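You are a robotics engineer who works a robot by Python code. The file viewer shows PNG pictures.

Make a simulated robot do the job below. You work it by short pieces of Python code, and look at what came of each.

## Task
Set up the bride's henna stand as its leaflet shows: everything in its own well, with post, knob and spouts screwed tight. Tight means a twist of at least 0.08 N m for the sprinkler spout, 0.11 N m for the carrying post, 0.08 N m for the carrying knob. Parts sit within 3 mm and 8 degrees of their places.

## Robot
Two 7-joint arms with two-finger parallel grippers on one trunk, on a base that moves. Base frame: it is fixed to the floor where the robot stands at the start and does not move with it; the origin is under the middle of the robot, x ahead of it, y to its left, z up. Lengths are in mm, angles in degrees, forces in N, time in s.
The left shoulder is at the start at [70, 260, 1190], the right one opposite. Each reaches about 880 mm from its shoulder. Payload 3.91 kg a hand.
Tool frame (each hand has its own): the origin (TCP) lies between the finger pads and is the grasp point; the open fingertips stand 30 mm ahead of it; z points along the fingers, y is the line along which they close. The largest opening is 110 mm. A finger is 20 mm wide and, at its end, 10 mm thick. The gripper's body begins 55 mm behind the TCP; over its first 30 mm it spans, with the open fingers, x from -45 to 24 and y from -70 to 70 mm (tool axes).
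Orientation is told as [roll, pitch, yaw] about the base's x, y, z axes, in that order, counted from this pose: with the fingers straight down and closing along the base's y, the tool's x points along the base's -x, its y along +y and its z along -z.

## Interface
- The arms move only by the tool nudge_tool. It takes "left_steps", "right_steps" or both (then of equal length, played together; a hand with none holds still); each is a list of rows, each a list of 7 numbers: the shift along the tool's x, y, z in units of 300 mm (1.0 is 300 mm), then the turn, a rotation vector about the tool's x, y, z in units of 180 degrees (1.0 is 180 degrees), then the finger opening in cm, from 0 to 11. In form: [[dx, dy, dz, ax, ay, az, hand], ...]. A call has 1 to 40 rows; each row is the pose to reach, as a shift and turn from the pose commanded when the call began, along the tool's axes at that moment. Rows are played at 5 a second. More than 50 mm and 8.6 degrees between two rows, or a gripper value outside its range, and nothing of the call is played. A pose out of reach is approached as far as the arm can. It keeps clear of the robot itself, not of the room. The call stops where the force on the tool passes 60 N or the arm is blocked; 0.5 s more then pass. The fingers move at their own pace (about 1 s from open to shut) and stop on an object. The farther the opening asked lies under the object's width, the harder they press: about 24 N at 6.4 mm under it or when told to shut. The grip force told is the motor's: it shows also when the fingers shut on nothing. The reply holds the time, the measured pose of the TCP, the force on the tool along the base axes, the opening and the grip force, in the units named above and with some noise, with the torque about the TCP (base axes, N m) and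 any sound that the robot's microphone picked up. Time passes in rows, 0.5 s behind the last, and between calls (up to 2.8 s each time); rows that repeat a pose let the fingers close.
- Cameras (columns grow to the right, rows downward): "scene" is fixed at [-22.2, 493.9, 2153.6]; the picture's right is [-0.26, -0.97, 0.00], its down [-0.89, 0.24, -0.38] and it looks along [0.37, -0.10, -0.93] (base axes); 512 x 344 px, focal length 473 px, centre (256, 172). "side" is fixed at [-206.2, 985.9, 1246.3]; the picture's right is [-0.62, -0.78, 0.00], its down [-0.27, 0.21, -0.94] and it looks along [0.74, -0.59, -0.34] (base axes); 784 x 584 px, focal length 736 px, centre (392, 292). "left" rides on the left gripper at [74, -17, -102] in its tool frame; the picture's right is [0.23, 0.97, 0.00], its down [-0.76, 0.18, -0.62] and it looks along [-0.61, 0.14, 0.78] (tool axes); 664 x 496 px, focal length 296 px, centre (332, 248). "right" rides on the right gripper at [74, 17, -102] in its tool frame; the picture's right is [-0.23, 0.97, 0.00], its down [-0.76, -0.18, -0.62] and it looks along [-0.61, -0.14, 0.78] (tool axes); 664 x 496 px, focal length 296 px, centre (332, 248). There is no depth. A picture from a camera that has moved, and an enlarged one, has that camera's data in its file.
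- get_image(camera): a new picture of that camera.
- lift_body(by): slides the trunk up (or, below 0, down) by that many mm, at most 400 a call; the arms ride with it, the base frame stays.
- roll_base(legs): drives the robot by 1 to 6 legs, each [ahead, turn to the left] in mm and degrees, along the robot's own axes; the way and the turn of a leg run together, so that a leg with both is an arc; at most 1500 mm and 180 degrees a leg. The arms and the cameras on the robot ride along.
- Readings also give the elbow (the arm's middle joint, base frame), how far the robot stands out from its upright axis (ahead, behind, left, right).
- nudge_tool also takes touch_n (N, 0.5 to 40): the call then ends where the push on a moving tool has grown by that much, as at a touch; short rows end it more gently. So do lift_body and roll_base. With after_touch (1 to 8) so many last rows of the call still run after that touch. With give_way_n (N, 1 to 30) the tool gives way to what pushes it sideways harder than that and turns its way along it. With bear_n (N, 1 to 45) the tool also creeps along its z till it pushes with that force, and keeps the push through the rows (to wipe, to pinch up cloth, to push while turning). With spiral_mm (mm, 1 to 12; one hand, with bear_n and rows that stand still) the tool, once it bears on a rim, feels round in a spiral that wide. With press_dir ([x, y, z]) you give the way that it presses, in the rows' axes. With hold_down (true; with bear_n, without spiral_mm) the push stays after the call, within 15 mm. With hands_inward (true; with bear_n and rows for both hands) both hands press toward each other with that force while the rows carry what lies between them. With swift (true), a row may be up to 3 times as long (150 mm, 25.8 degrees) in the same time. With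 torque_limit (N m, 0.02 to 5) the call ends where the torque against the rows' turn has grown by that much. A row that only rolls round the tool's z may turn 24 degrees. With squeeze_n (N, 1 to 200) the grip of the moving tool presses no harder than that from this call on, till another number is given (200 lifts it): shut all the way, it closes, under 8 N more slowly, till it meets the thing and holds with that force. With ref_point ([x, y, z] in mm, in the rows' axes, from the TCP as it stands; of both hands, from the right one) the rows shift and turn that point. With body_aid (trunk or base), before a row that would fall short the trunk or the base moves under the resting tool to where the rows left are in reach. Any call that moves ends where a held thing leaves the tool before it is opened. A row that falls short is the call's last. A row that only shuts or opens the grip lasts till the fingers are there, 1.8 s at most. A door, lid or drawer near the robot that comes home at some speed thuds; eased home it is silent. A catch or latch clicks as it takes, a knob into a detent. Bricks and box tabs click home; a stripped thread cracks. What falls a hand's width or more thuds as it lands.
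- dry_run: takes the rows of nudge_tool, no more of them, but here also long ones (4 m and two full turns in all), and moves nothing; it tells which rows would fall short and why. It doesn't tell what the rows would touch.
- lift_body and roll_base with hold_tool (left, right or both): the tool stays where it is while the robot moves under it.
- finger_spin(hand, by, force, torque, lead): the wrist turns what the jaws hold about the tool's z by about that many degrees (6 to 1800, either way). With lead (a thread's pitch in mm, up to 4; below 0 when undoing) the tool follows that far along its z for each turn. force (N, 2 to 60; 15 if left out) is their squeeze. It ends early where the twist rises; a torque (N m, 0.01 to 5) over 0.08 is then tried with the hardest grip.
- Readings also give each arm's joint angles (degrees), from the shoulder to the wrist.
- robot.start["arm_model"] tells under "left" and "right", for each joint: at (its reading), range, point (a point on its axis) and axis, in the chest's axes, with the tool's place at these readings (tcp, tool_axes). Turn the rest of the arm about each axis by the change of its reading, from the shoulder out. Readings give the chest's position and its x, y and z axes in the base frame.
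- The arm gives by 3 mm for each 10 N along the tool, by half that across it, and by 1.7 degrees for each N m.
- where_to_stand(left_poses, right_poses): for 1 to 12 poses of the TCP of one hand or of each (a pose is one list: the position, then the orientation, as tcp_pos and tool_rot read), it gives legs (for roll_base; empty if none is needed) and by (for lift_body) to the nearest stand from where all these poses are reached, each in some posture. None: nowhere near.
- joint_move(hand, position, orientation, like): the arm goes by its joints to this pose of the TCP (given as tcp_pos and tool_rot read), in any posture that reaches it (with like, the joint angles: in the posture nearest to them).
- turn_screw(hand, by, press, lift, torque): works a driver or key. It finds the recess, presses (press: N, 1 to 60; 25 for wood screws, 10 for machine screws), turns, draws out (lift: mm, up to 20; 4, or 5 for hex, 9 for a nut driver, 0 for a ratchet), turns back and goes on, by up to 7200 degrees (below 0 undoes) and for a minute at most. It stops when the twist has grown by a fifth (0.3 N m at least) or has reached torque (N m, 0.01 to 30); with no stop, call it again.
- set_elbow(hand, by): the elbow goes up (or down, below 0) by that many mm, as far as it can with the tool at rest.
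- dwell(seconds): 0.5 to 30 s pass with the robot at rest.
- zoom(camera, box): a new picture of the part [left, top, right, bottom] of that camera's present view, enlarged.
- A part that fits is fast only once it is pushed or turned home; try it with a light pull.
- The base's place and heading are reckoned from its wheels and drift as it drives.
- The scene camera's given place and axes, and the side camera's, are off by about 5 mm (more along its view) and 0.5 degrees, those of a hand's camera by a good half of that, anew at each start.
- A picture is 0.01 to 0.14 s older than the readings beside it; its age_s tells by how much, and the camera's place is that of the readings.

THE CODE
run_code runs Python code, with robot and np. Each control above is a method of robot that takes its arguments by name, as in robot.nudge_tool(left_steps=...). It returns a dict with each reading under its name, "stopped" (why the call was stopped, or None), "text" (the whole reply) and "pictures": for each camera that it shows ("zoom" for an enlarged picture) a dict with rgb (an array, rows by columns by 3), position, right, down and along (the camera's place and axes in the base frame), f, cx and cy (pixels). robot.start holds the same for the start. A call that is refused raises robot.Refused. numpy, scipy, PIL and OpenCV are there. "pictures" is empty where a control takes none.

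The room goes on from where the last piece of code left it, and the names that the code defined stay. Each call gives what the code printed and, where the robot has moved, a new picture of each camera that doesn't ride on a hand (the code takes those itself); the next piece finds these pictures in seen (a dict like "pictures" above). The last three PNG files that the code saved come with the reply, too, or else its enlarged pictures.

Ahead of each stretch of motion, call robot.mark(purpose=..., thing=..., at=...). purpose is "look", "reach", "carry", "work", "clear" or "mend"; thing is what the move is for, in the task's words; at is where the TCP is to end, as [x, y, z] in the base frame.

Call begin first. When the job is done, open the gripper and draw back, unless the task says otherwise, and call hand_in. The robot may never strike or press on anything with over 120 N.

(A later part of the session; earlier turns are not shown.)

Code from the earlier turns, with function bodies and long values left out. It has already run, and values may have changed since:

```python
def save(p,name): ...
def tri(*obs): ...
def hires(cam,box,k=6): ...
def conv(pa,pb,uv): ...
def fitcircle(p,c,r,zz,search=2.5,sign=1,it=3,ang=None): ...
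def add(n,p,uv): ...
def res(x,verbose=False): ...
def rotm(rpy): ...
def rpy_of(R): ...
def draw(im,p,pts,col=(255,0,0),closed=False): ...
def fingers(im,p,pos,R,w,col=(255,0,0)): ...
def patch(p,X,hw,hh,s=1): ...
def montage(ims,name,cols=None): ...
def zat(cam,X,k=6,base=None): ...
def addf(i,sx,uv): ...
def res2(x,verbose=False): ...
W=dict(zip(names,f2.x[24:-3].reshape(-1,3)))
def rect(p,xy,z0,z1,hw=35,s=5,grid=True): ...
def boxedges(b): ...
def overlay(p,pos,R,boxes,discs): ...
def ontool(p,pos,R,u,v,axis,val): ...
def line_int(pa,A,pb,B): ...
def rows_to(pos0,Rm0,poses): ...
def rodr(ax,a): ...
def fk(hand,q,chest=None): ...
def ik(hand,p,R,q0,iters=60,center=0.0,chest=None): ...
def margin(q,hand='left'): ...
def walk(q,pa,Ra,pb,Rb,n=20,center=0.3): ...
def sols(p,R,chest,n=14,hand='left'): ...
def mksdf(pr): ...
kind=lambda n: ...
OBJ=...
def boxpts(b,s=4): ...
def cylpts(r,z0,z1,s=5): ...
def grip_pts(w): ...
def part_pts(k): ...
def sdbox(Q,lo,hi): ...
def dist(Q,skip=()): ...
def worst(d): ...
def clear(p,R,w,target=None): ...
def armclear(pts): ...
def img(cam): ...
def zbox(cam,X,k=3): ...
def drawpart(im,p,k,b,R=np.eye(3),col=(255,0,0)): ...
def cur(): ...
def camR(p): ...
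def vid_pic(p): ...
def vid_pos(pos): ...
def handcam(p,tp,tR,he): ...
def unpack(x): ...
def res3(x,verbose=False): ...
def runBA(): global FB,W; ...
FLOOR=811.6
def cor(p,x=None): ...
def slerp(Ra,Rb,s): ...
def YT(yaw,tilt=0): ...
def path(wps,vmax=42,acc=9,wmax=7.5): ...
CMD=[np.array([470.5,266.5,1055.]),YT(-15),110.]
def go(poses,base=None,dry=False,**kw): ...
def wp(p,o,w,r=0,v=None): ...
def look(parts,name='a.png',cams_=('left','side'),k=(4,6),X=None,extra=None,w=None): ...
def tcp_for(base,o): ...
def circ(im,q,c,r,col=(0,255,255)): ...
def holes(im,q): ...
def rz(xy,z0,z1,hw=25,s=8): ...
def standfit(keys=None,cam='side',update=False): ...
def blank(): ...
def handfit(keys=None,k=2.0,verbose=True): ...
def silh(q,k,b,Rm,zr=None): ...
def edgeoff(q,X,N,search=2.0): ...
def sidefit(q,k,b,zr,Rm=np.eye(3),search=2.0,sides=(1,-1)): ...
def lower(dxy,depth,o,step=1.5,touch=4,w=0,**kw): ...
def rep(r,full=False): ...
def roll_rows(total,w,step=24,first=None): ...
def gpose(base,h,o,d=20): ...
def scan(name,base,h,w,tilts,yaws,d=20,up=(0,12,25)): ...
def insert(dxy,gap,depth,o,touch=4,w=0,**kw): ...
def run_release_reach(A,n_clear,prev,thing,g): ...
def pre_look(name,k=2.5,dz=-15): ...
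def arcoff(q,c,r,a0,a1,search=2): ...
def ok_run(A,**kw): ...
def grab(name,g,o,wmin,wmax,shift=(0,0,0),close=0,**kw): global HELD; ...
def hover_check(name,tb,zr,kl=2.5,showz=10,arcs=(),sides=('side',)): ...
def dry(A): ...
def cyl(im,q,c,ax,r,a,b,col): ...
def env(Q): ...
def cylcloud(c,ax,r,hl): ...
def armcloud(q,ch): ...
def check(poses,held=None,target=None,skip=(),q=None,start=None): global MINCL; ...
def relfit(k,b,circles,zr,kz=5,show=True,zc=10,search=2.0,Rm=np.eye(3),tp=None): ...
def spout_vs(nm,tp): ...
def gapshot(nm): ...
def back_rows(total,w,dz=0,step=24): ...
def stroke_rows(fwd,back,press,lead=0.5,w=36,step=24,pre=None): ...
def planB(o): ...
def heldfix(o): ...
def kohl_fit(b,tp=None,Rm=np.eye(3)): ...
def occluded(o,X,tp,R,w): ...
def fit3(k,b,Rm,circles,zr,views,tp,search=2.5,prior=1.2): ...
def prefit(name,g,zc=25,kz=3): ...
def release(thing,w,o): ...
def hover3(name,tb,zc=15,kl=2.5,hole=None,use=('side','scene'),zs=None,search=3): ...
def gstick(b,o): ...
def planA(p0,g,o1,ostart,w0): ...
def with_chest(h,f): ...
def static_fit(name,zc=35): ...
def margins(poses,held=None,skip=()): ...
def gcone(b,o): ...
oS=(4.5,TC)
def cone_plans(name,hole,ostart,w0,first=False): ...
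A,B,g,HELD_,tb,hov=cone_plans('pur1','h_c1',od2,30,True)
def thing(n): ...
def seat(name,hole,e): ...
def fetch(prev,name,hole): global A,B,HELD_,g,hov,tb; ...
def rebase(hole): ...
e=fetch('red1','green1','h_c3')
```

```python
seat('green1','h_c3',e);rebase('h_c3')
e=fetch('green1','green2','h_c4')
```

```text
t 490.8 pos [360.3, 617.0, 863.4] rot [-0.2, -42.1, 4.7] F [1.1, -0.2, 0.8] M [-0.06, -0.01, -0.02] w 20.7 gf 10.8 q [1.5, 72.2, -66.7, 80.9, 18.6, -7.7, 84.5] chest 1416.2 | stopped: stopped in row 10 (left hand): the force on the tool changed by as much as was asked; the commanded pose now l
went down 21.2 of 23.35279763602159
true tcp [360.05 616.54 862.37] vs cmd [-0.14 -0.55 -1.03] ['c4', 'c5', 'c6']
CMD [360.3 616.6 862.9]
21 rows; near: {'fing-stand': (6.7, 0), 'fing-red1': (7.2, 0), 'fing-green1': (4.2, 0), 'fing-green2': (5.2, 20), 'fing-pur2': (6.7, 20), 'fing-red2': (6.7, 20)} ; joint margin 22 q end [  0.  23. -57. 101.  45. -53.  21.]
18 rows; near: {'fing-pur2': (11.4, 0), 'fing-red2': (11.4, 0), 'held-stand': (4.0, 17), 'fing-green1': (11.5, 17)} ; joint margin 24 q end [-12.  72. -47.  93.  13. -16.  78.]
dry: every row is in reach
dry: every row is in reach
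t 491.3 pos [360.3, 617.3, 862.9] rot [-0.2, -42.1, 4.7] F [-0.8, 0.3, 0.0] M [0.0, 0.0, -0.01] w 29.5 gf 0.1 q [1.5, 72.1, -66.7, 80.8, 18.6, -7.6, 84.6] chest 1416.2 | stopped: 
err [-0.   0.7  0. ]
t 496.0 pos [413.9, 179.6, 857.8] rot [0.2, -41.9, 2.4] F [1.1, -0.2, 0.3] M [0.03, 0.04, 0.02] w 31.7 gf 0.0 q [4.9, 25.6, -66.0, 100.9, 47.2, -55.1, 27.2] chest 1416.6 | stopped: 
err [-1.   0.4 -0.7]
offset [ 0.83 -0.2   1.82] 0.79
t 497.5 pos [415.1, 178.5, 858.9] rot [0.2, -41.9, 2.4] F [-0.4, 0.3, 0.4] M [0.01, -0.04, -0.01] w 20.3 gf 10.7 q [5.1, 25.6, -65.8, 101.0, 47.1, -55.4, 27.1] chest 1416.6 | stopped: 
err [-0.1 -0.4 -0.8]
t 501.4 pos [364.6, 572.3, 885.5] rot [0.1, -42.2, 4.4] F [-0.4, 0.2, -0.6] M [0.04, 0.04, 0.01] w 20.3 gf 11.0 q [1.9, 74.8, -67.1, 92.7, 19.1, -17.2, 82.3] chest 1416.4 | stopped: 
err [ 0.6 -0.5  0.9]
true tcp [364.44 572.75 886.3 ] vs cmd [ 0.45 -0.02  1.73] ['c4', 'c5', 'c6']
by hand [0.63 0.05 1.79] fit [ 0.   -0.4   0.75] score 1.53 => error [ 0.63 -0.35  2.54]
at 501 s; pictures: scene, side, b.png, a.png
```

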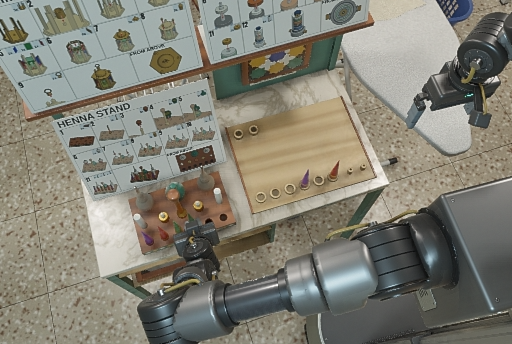

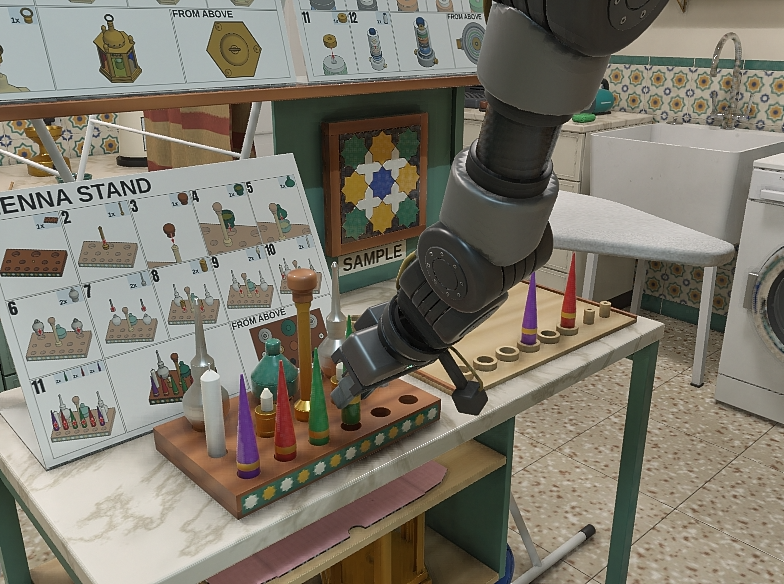

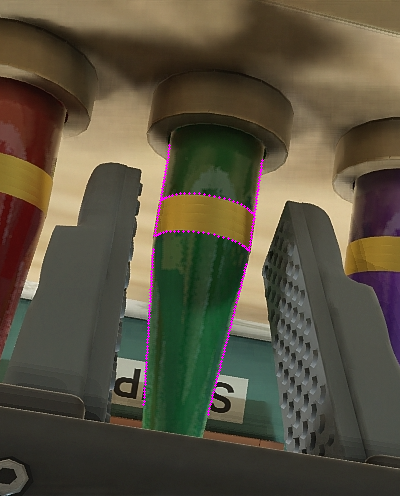

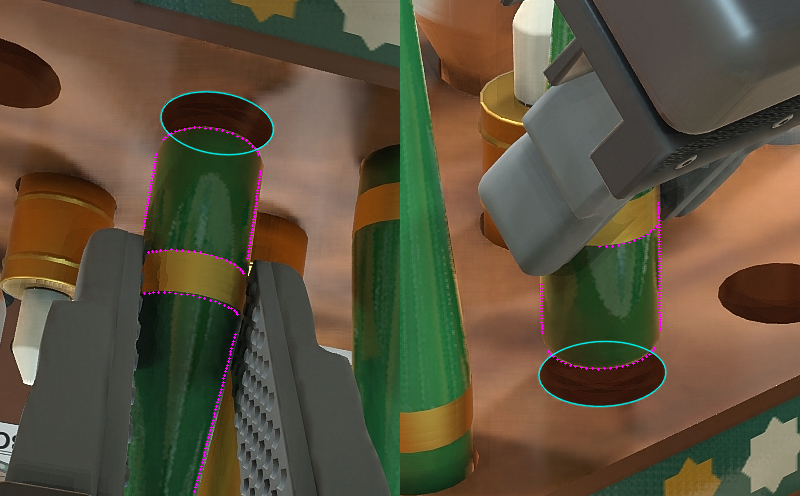

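```python
def seat(name,hole,e):
    assert np.abs(e[:2]).max()<2.6
    r=insert(-e[:2],4+e[2],18,oS,touch=3)
    zb=cur()[0][2]-gcone(np.r_[W[hole][:2],FLOOR],oS)[2];print('hand over nominal seat',round(zb,1));assert zb<2.5
    OBJ[name]=('cone',np.r_[W[hole][:2],FLOOR])
seat('green2','h_c4',e);rebase('h_c4')
e=fetch('green2','red2','h_c5')
```

```text
t 503.7 pos [364.1, 573.5, 862.4] rot [0.0, -42.3, 4.5] F [2.2, -1.7, 1.6] M [-0.02, -0.11, -0.02] w 20.3 gf 11.3 q [1.5, 71.3, -67.1, 88.0, 19.8, -15.2, 81.4] chest 1416.4 | stopped: stopped in row 9 (left hand): the force on the tool changed by as much as was asked; the commanded pose now li
went down 22.2 of 24.542957130360378
hand over nominal seat -0.2
true tcp [364.1 573.5 862.4] vs cmd [ 0.51  0.27 -0.  ] []
CMD [364.  573.1 862.4]
21 rows; near: {'fing-stand': (6.3, 0), 'fing-green1': (6.7, 0), 'fing-green2': (3.7, 0), 'fing-red2': (5.2, 20)} ; joint margin 20 q end [ -3.  12. -52.  98.  49. -50.   9.]
18 rows; near: {'held-stand': (4.0, 17), 'fing-green2': (11.5, 17)} ; joint margin 22 q end [-17.  67. -39.  98.  11. -23.  72.]
dry: every row is in reach
dry: every row is in reach
t 504.5 pos [363.1, 572.6, 862.2] rot [0.1, -42.3, 4.5] F [-0.1, -0.7, -0.1] M [0.0, 0.0, 0.04] w 29.5 gf 0.0 q [1.4, 71.3, -67.1, 87.9, 19.9, -15.2, 81.4] chest 1416.4 | stopped: 
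err [-0.9 -0.5 -0.2]
t 509.2 pos [416.5, 133.7, 857.4] rot [0.0, -42.0, 2.6] F [0.4, 0.8, 0.5] M [-0.03, -0.04, -0.01] w 31.5 gf 0.0 q [2.8, 16.5, -62.4, 97.7, 52.8, -53.7, 16.0] chest 1416.5 | stopped: 
err [-0.3  0.5 -1.1]
offset [ 0.31 -1.07  1.42] 0.82
t 510.7 pos [416.8, 133.0, 859.6] rot [-0.1, -42.1, 2.3] F [0.8, -0.2, 0.9] M [-0.01, -0.04, -0.03] w 20.2 gf 10.9 q [2.7, 16.5, -62.5, 98.1, 52.8, -53.9, 15.6] chest 1416.5 | stopped: 
err [-0.1  0.9  0.1]
t 514.5 pos [367.3, 527.3, 886.6] rot [0.2, -42.0, 4.4] F [0.6, 0.0, -0.6] M [-0.02, -0.04, 0.01] w 20.2 gf 11.5 q [-7.2, 71.0, -53.7, 98.9, 16.1, -23.9, 75.9] chest 1416.3 | stopped: 
err [-0.1 -1.6  2. ]
true tcp [367.31 527.95 886.84] vs cmd [-0.06 -0.95  2.27] ['c5', 'c6']
by hand [-0.07 -0.81  2.27] fit [ 1.    0.15 -0.3 ] score 1.59 => error [ 0.93 -0.66  1.97]
at 515 s; pictures: scene, side, b.png, a.png
```

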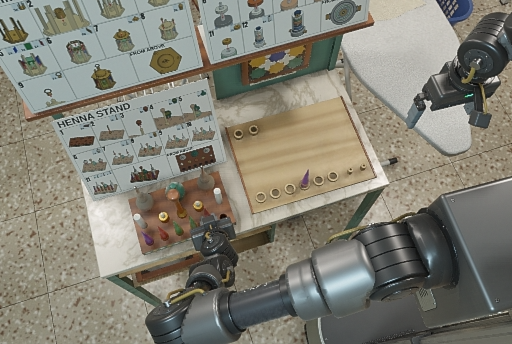

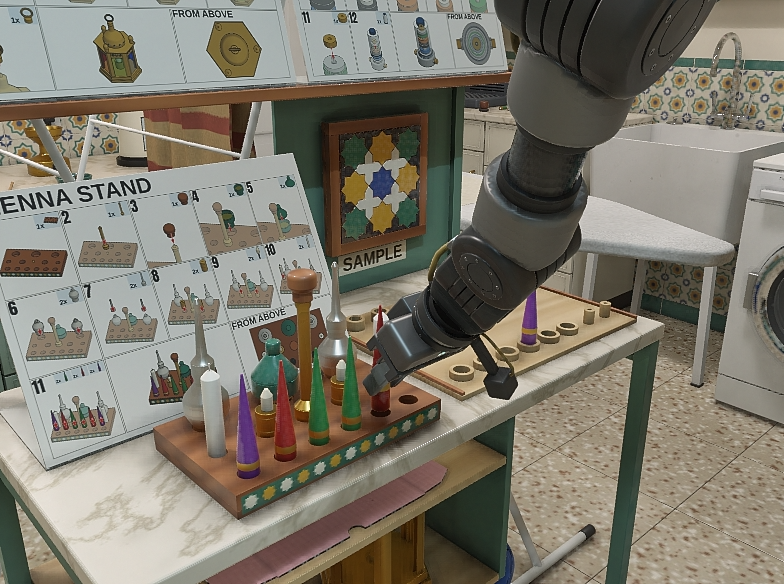

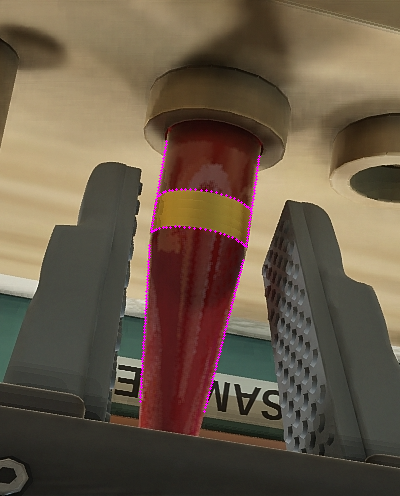

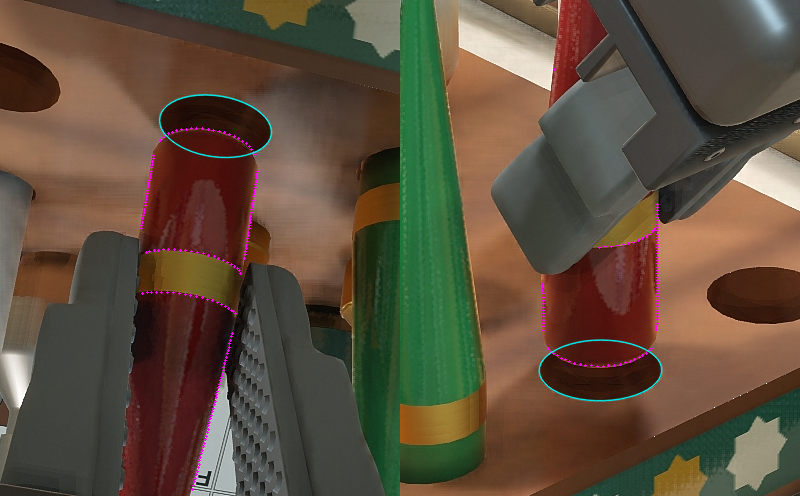

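```python
seat('red2','h_c5',e);rebase('h_c5')
e=fetch('red2','pur2','h_c6')
```

```text
t 516.9 pos [366.1, 527.2, 863.8] rot [0.0, -42.0, 4.5] F [0.0, -0.2, 0.9] M [0.01, -0.04, -0.01] w 20.2 gf 11.0 q [-6.9, 67.7, -53.9, 94.5, 16.4, -21.7, 74.5] chest 1416.3 | stopped: stopped in row 10 (left hand): the force on the tool changed by as much as was asked; the commanded pose now l
went down 20.8 of 23.972449451627654
hand over nominal seat 1.2
true tcp [366.03 528.17 863.43] vs cmd [-0.3  -0.68 -0.37] ['c6']
CMD [366.7 528.5 863.6]
17 rows; near: {'fing-stand': (7.6, 0), 'fing-green2': (7.7, 0), 'fing-red2': (3.8, 0), 'fing-pur2': (5.2, 16)} ; joint margin 28 q end [ -0.  30. -57. 104.  37. -52.  31.]
15 rows; near: {'held-stand': (4.0, 14), 'fing-red2': (11.5, 14)} ; joint margin 27 q end [ -8.  67. -52. 103.  16. -30.  71.]
dry: every row is in reach
dry: every row is in reach
t 517.7 pos [366.0, 527.3, 863.5] rot [0.1, -42.0, 4.5] F [-0.1, -0.4, -0.4] M [-0.01, 0.03, 0.02] w 29.6 gf 0.0 q [-6.9, 67.7, -53.9, 94.4, 16.4, -21.7, 74.5] chest 1416.3 | stopped: 
err [-0.7 -1.2 -0.1]
t 521.4 pos [413.5, 224.8, 858.3] rot [0.3, -41.9, 2.5] F [0.5, -0.3, -0.4] M [0.01, 0.0, 0.02] w 31.5 gf 0.1 q [-0.4, 30.1, -56.5, 103.8, 37.5, -52.5, 30.3] chest 1416.2 | stopped: 
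err [ 0.5 -0.4 -0.2]
offset [0.57 0.21 1.92] 0.77
t 522.6 pos [411.9, 226.0, 860.2] rot [0.2, -41.9, 2.5] F [-0.5, 0.4, 0.6] M [-0.01, -0.01, -0.01] w 21.0 gf 11.6 q [-0.4, 30.2, -56.3, 104.1, 37.4, -52.7, 30.3] chest 1416.2 | stopped: 
err [-1.3  0.7  0.4]
t 525.9 pos [370.6, 484.6, 886.0] rot [0.1, -42.1, 4.3] F [-0.2, 0.0, 0.6] M [0.0, 0.04, 0.02] w 20.7 gf 10.7 q [-8.4, 67.3, -51.3, 103.5, 16.6, -30.2, 71.0] chest 1415.5 | stopped: 
err [-0.1 -0.5  1.4]
true tcp [370.7  485.41 886.47] vs cmd [0.   0.35 1.89] ['c6']
by hand [0.09 0.39 1.92] fit [ 0.   -0.4   0.25] score 1.51 => error [ 0.09 -0.01  2.17]
at 526 s; pictures: scene, side, b.png, a.png
```

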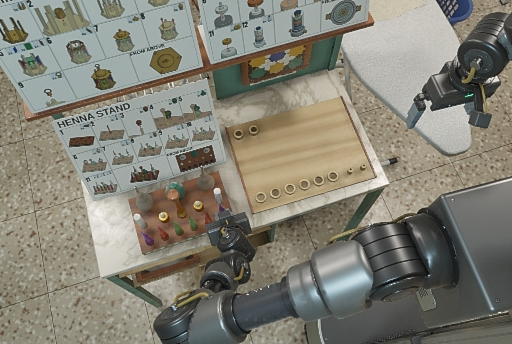

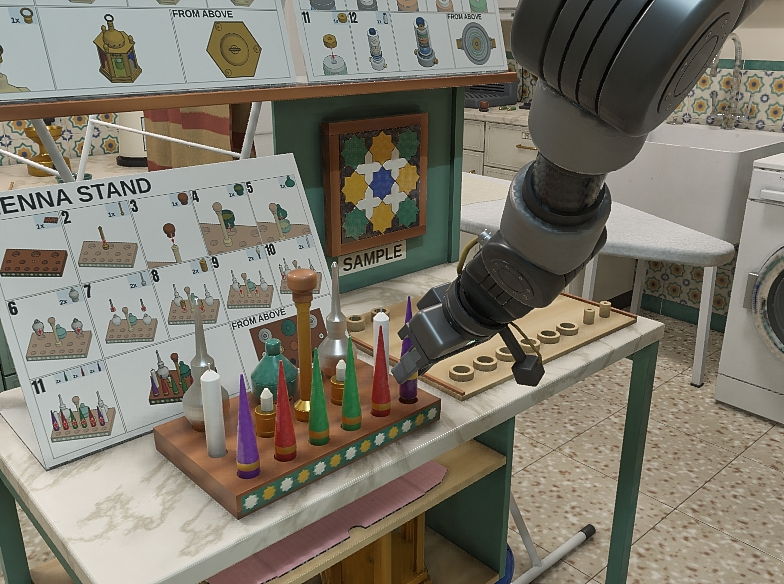

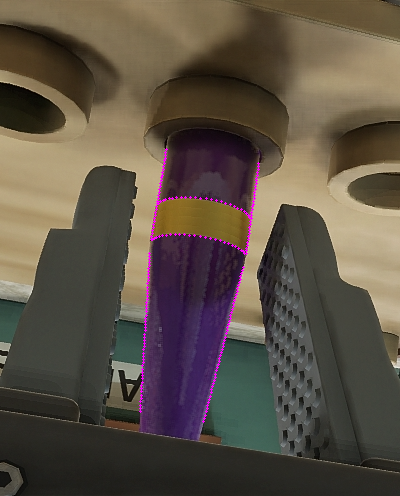

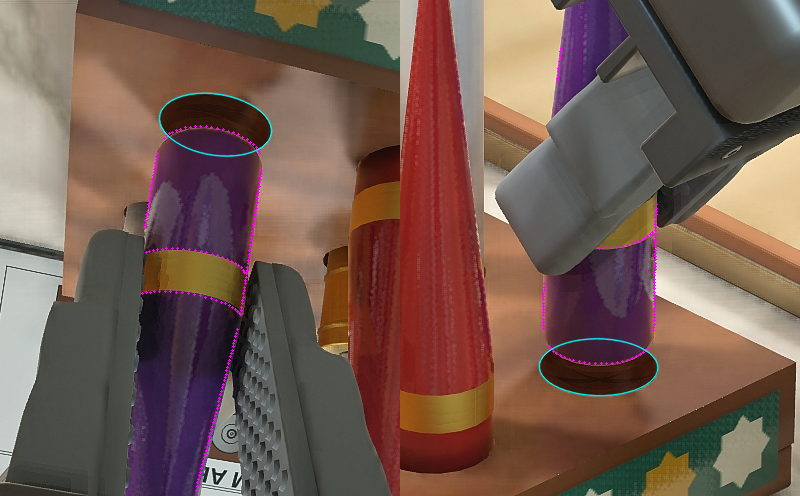

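```python
seat('pur2','h_c6',e);rebase('h_c6')
p0=CMD[0].copy();zs=YT(*oS)[:,2];xs=YT(oS[0])[:,0];end=np.array([335,370,990.])
A=path([wp(p0,oS,30),wp(p0-zs*36+xs*36,oS,30,22,22),wp(end,(-10,30),100,0,30)])
check(A);margins(A);assert MINCL>3 and dry(A)
release(thing('pur2'),30,oS)
robot.mark(purpose='clear',thing='henna stand',at=end.tolist());go(A)
FS=hires('side',[150,250,450,520],4);save(FS,'a.png')
FC=hires('scene',[120,165,245,260],6);save(FC,'b.png')
```

```text
t 528.3 pos [370.7, 486.3, 864.1] rot [0.2, -42.3, 4.3] F [1.0, -0.8, 0.9] M [0.03, -0.02, 0.02] w 20.7 gf 11.4 q [-6.5, 64.7, -53.9, 99.1, 17.5, -28.0, 70.4] chest 1415.3 | stopped: stopped in row 9 (left hand): the force on the tool changed by as much as was asked; the commanded pose now li
went down 20.5 of 24.174403093620185
hand over nominal seat 1.5
true tcp [370.7 486.3 864.1] vs cmd [0.06 0.86 0.  ] []
CMD [370.7 485.7 864.1]
11 rows; near: {'fing-stand': (8.0, 0), 'fing-pur2': (3.7, 0), 'fing-red2': (6.7, 0)} ; joint margin 11 q end [  6.  75. -53. 133. -20. -50.  89.]
4(pur2) 7(pur2) 22(pur2) 39 40 38 42 49 59 66 69
dry: every row is in reach
t 528.9 pos [370.6, 486.6, 863.7] rot [0.3, -42.0, 4.4] F [-0.4, 0.8, -0.8] M [0.03, -0.03, -0.01] w 29.6 gf 0.0 q [-6.5, 64.6, -53.9, 99.0, 17.5, -28.0, 70.4] chest 1415.3 | stopped: 
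err [-0.1  0.9 -0.4]
t 531.8 pos [334.6, 370.1, 988.8] rot [0.0, -29.8, -9.9] F [-0.3, 1.1, 0.7] M [-0.01, -0.02, -0.01] w 103.3 gf 0.0 q [5.2, 74.9, -52.1, 133.0, -21.1, -50.2, 89.7] chest 1415.3 | stopped: 
err [-0.4  0.1 -1.2]
at 532 s; pictures: scene, side, a.png, b.png
```

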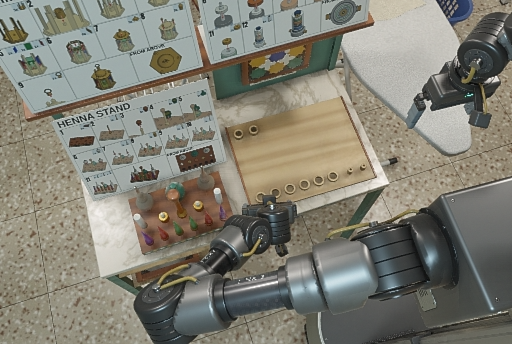

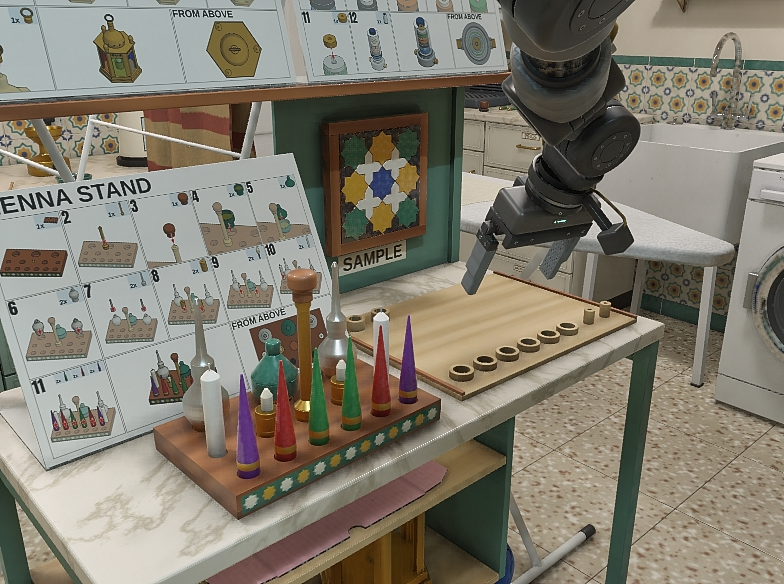

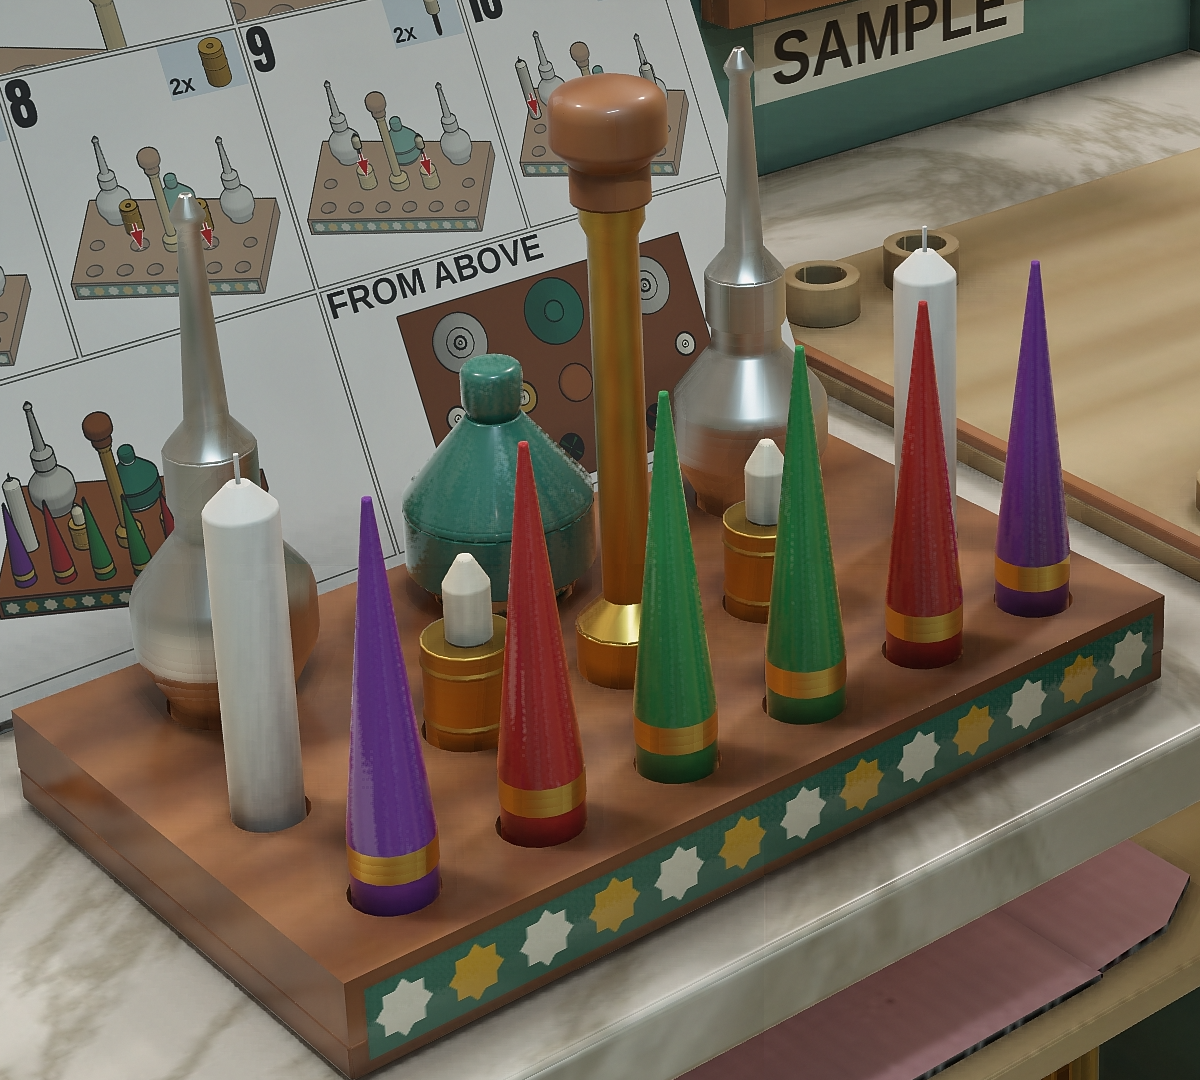

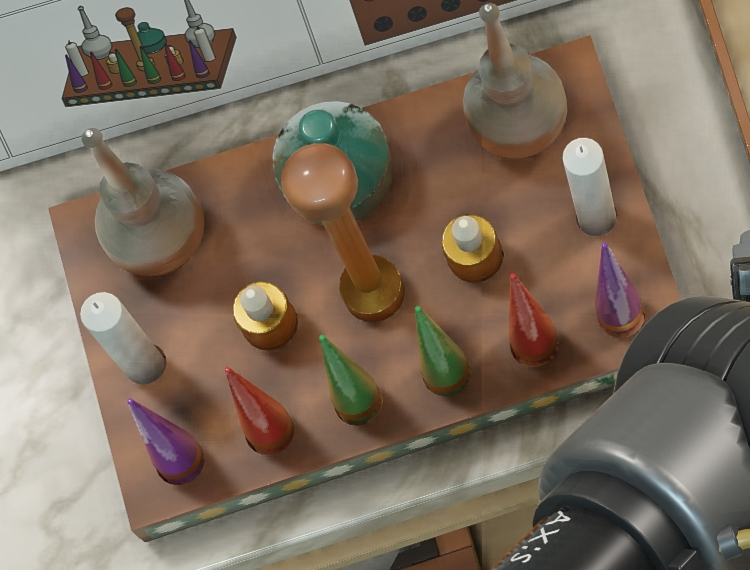

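```python
fs=cor(FS);fc=cor(FC)
chk={'c1':((366,497),(131,401),'h_c1',FLOOR+125.2),'c2':((523,443),(227,370),'h_c2',FLOOR+125.2),'c3':((663,392),(323,338),'h_c3',FLOOR+125.2),'c4':((799,346),(418,308),'h_c4',FLOOR+125.2),'c5':((922,302),(513,276),'h_c5',FLOOR+125.2),'c6':((1035,262),(605,244),'h_c6',FLOOR+125.2),
'candL':((236,454),(95,302),'h_candL',FLOOR+120),'candR':((924,227),(581,146),'h_candR',FLOOR+120),'spoutL':((185,195),(89,133),'h_sprL',FLOOR+78+88),'spoutR':((738,48),(489,9),'h_sprR',FLOOR+78+88),
'stickL':((464,556),(252,294),'h_kohlL',FLOOR+70),'stickR':((766,441),(464,225),'h_kohlR',FLOOR+70),'lid':((490,363),(317,123),'h_bowl',FLOOR+90.5)}
for k,(a,b,h,zz) in chk.items():
    X,e_=tri((fs,*a),(fc,*b));print(k,(X-np.r_[W[h][:2],zz]).round(1),e_)
blank()
```

```text
c1 [ 0.3 -0.5 -0.1] [0.2, 0.2]
c2 [-0.2 -0.4 -0. ] [0.1, 0.1]
c3 [ 0.3 -0.1 -0.1] [0.3, 0.3]
c4 [-0.5 -0.1 -0.1] [0.0, 0.0]
c5 [-0.1 -0.4 -0.3] [0.2, 0.2]
c6 [ 0.7  0.  -0.6] [0.0, 0.0]
candL [-0.1  0.4 -0.3] [0.3, 0.3]
candR [-0.8  0.  -0.3] [0.3, 0.3]
spoutL [ 1.4 -0.7 -0.4] [0.1, 0.1]
spoutR [ 0.4 -0.7 -0. ] [0.4, 0.4]
stickL [-1.4 -0.3 -0.1] [0.4, 0.4]
stickR [-1.8  0.3  0.4] [0.4, 0.4]
lid [ 2.7 -0.9 -1.2] [0.0, 0.0]
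at 532 s; pictures: a.png
```

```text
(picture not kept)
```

```python
b=np.r_[W['h_bowl'][:2],FLOOR]
q=patch(zat('scene',b+[0,0,65],6),b+[0,0,65],85,85,3);im=q['rgb'].copy()
for r_,zz in((28,46),(9,88),(9,79)):circ(im,q,b+[0,0,zz],r_,(255,0,0))
qs=cor(zat('side',b+[0,0,60],6))
print(sidefit(qs,'bowl',b,[(29,44)]))
montage([im,rect(qs,b,830,910,35,6)],'a.png')
```

```text
{1: (np.float64(1.0), 3.1, array([-0.51, -0.86,  0.  ])), -1: (np.float64(-0.4), 1.7, array([0.45, 0.89, 0.  ]))}
at 532 s; pictures: a.png
```

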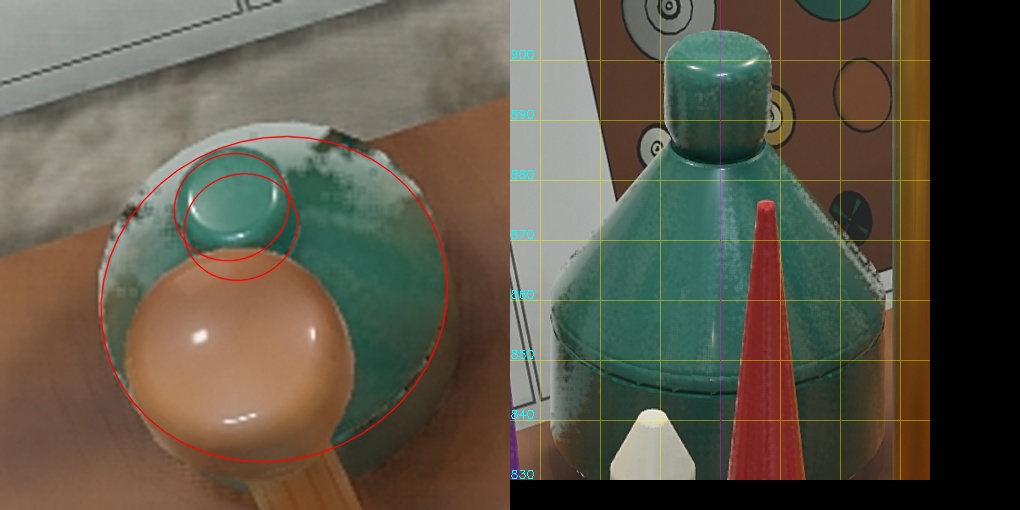

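Request:
hand_in()

```text
Handed in.
```

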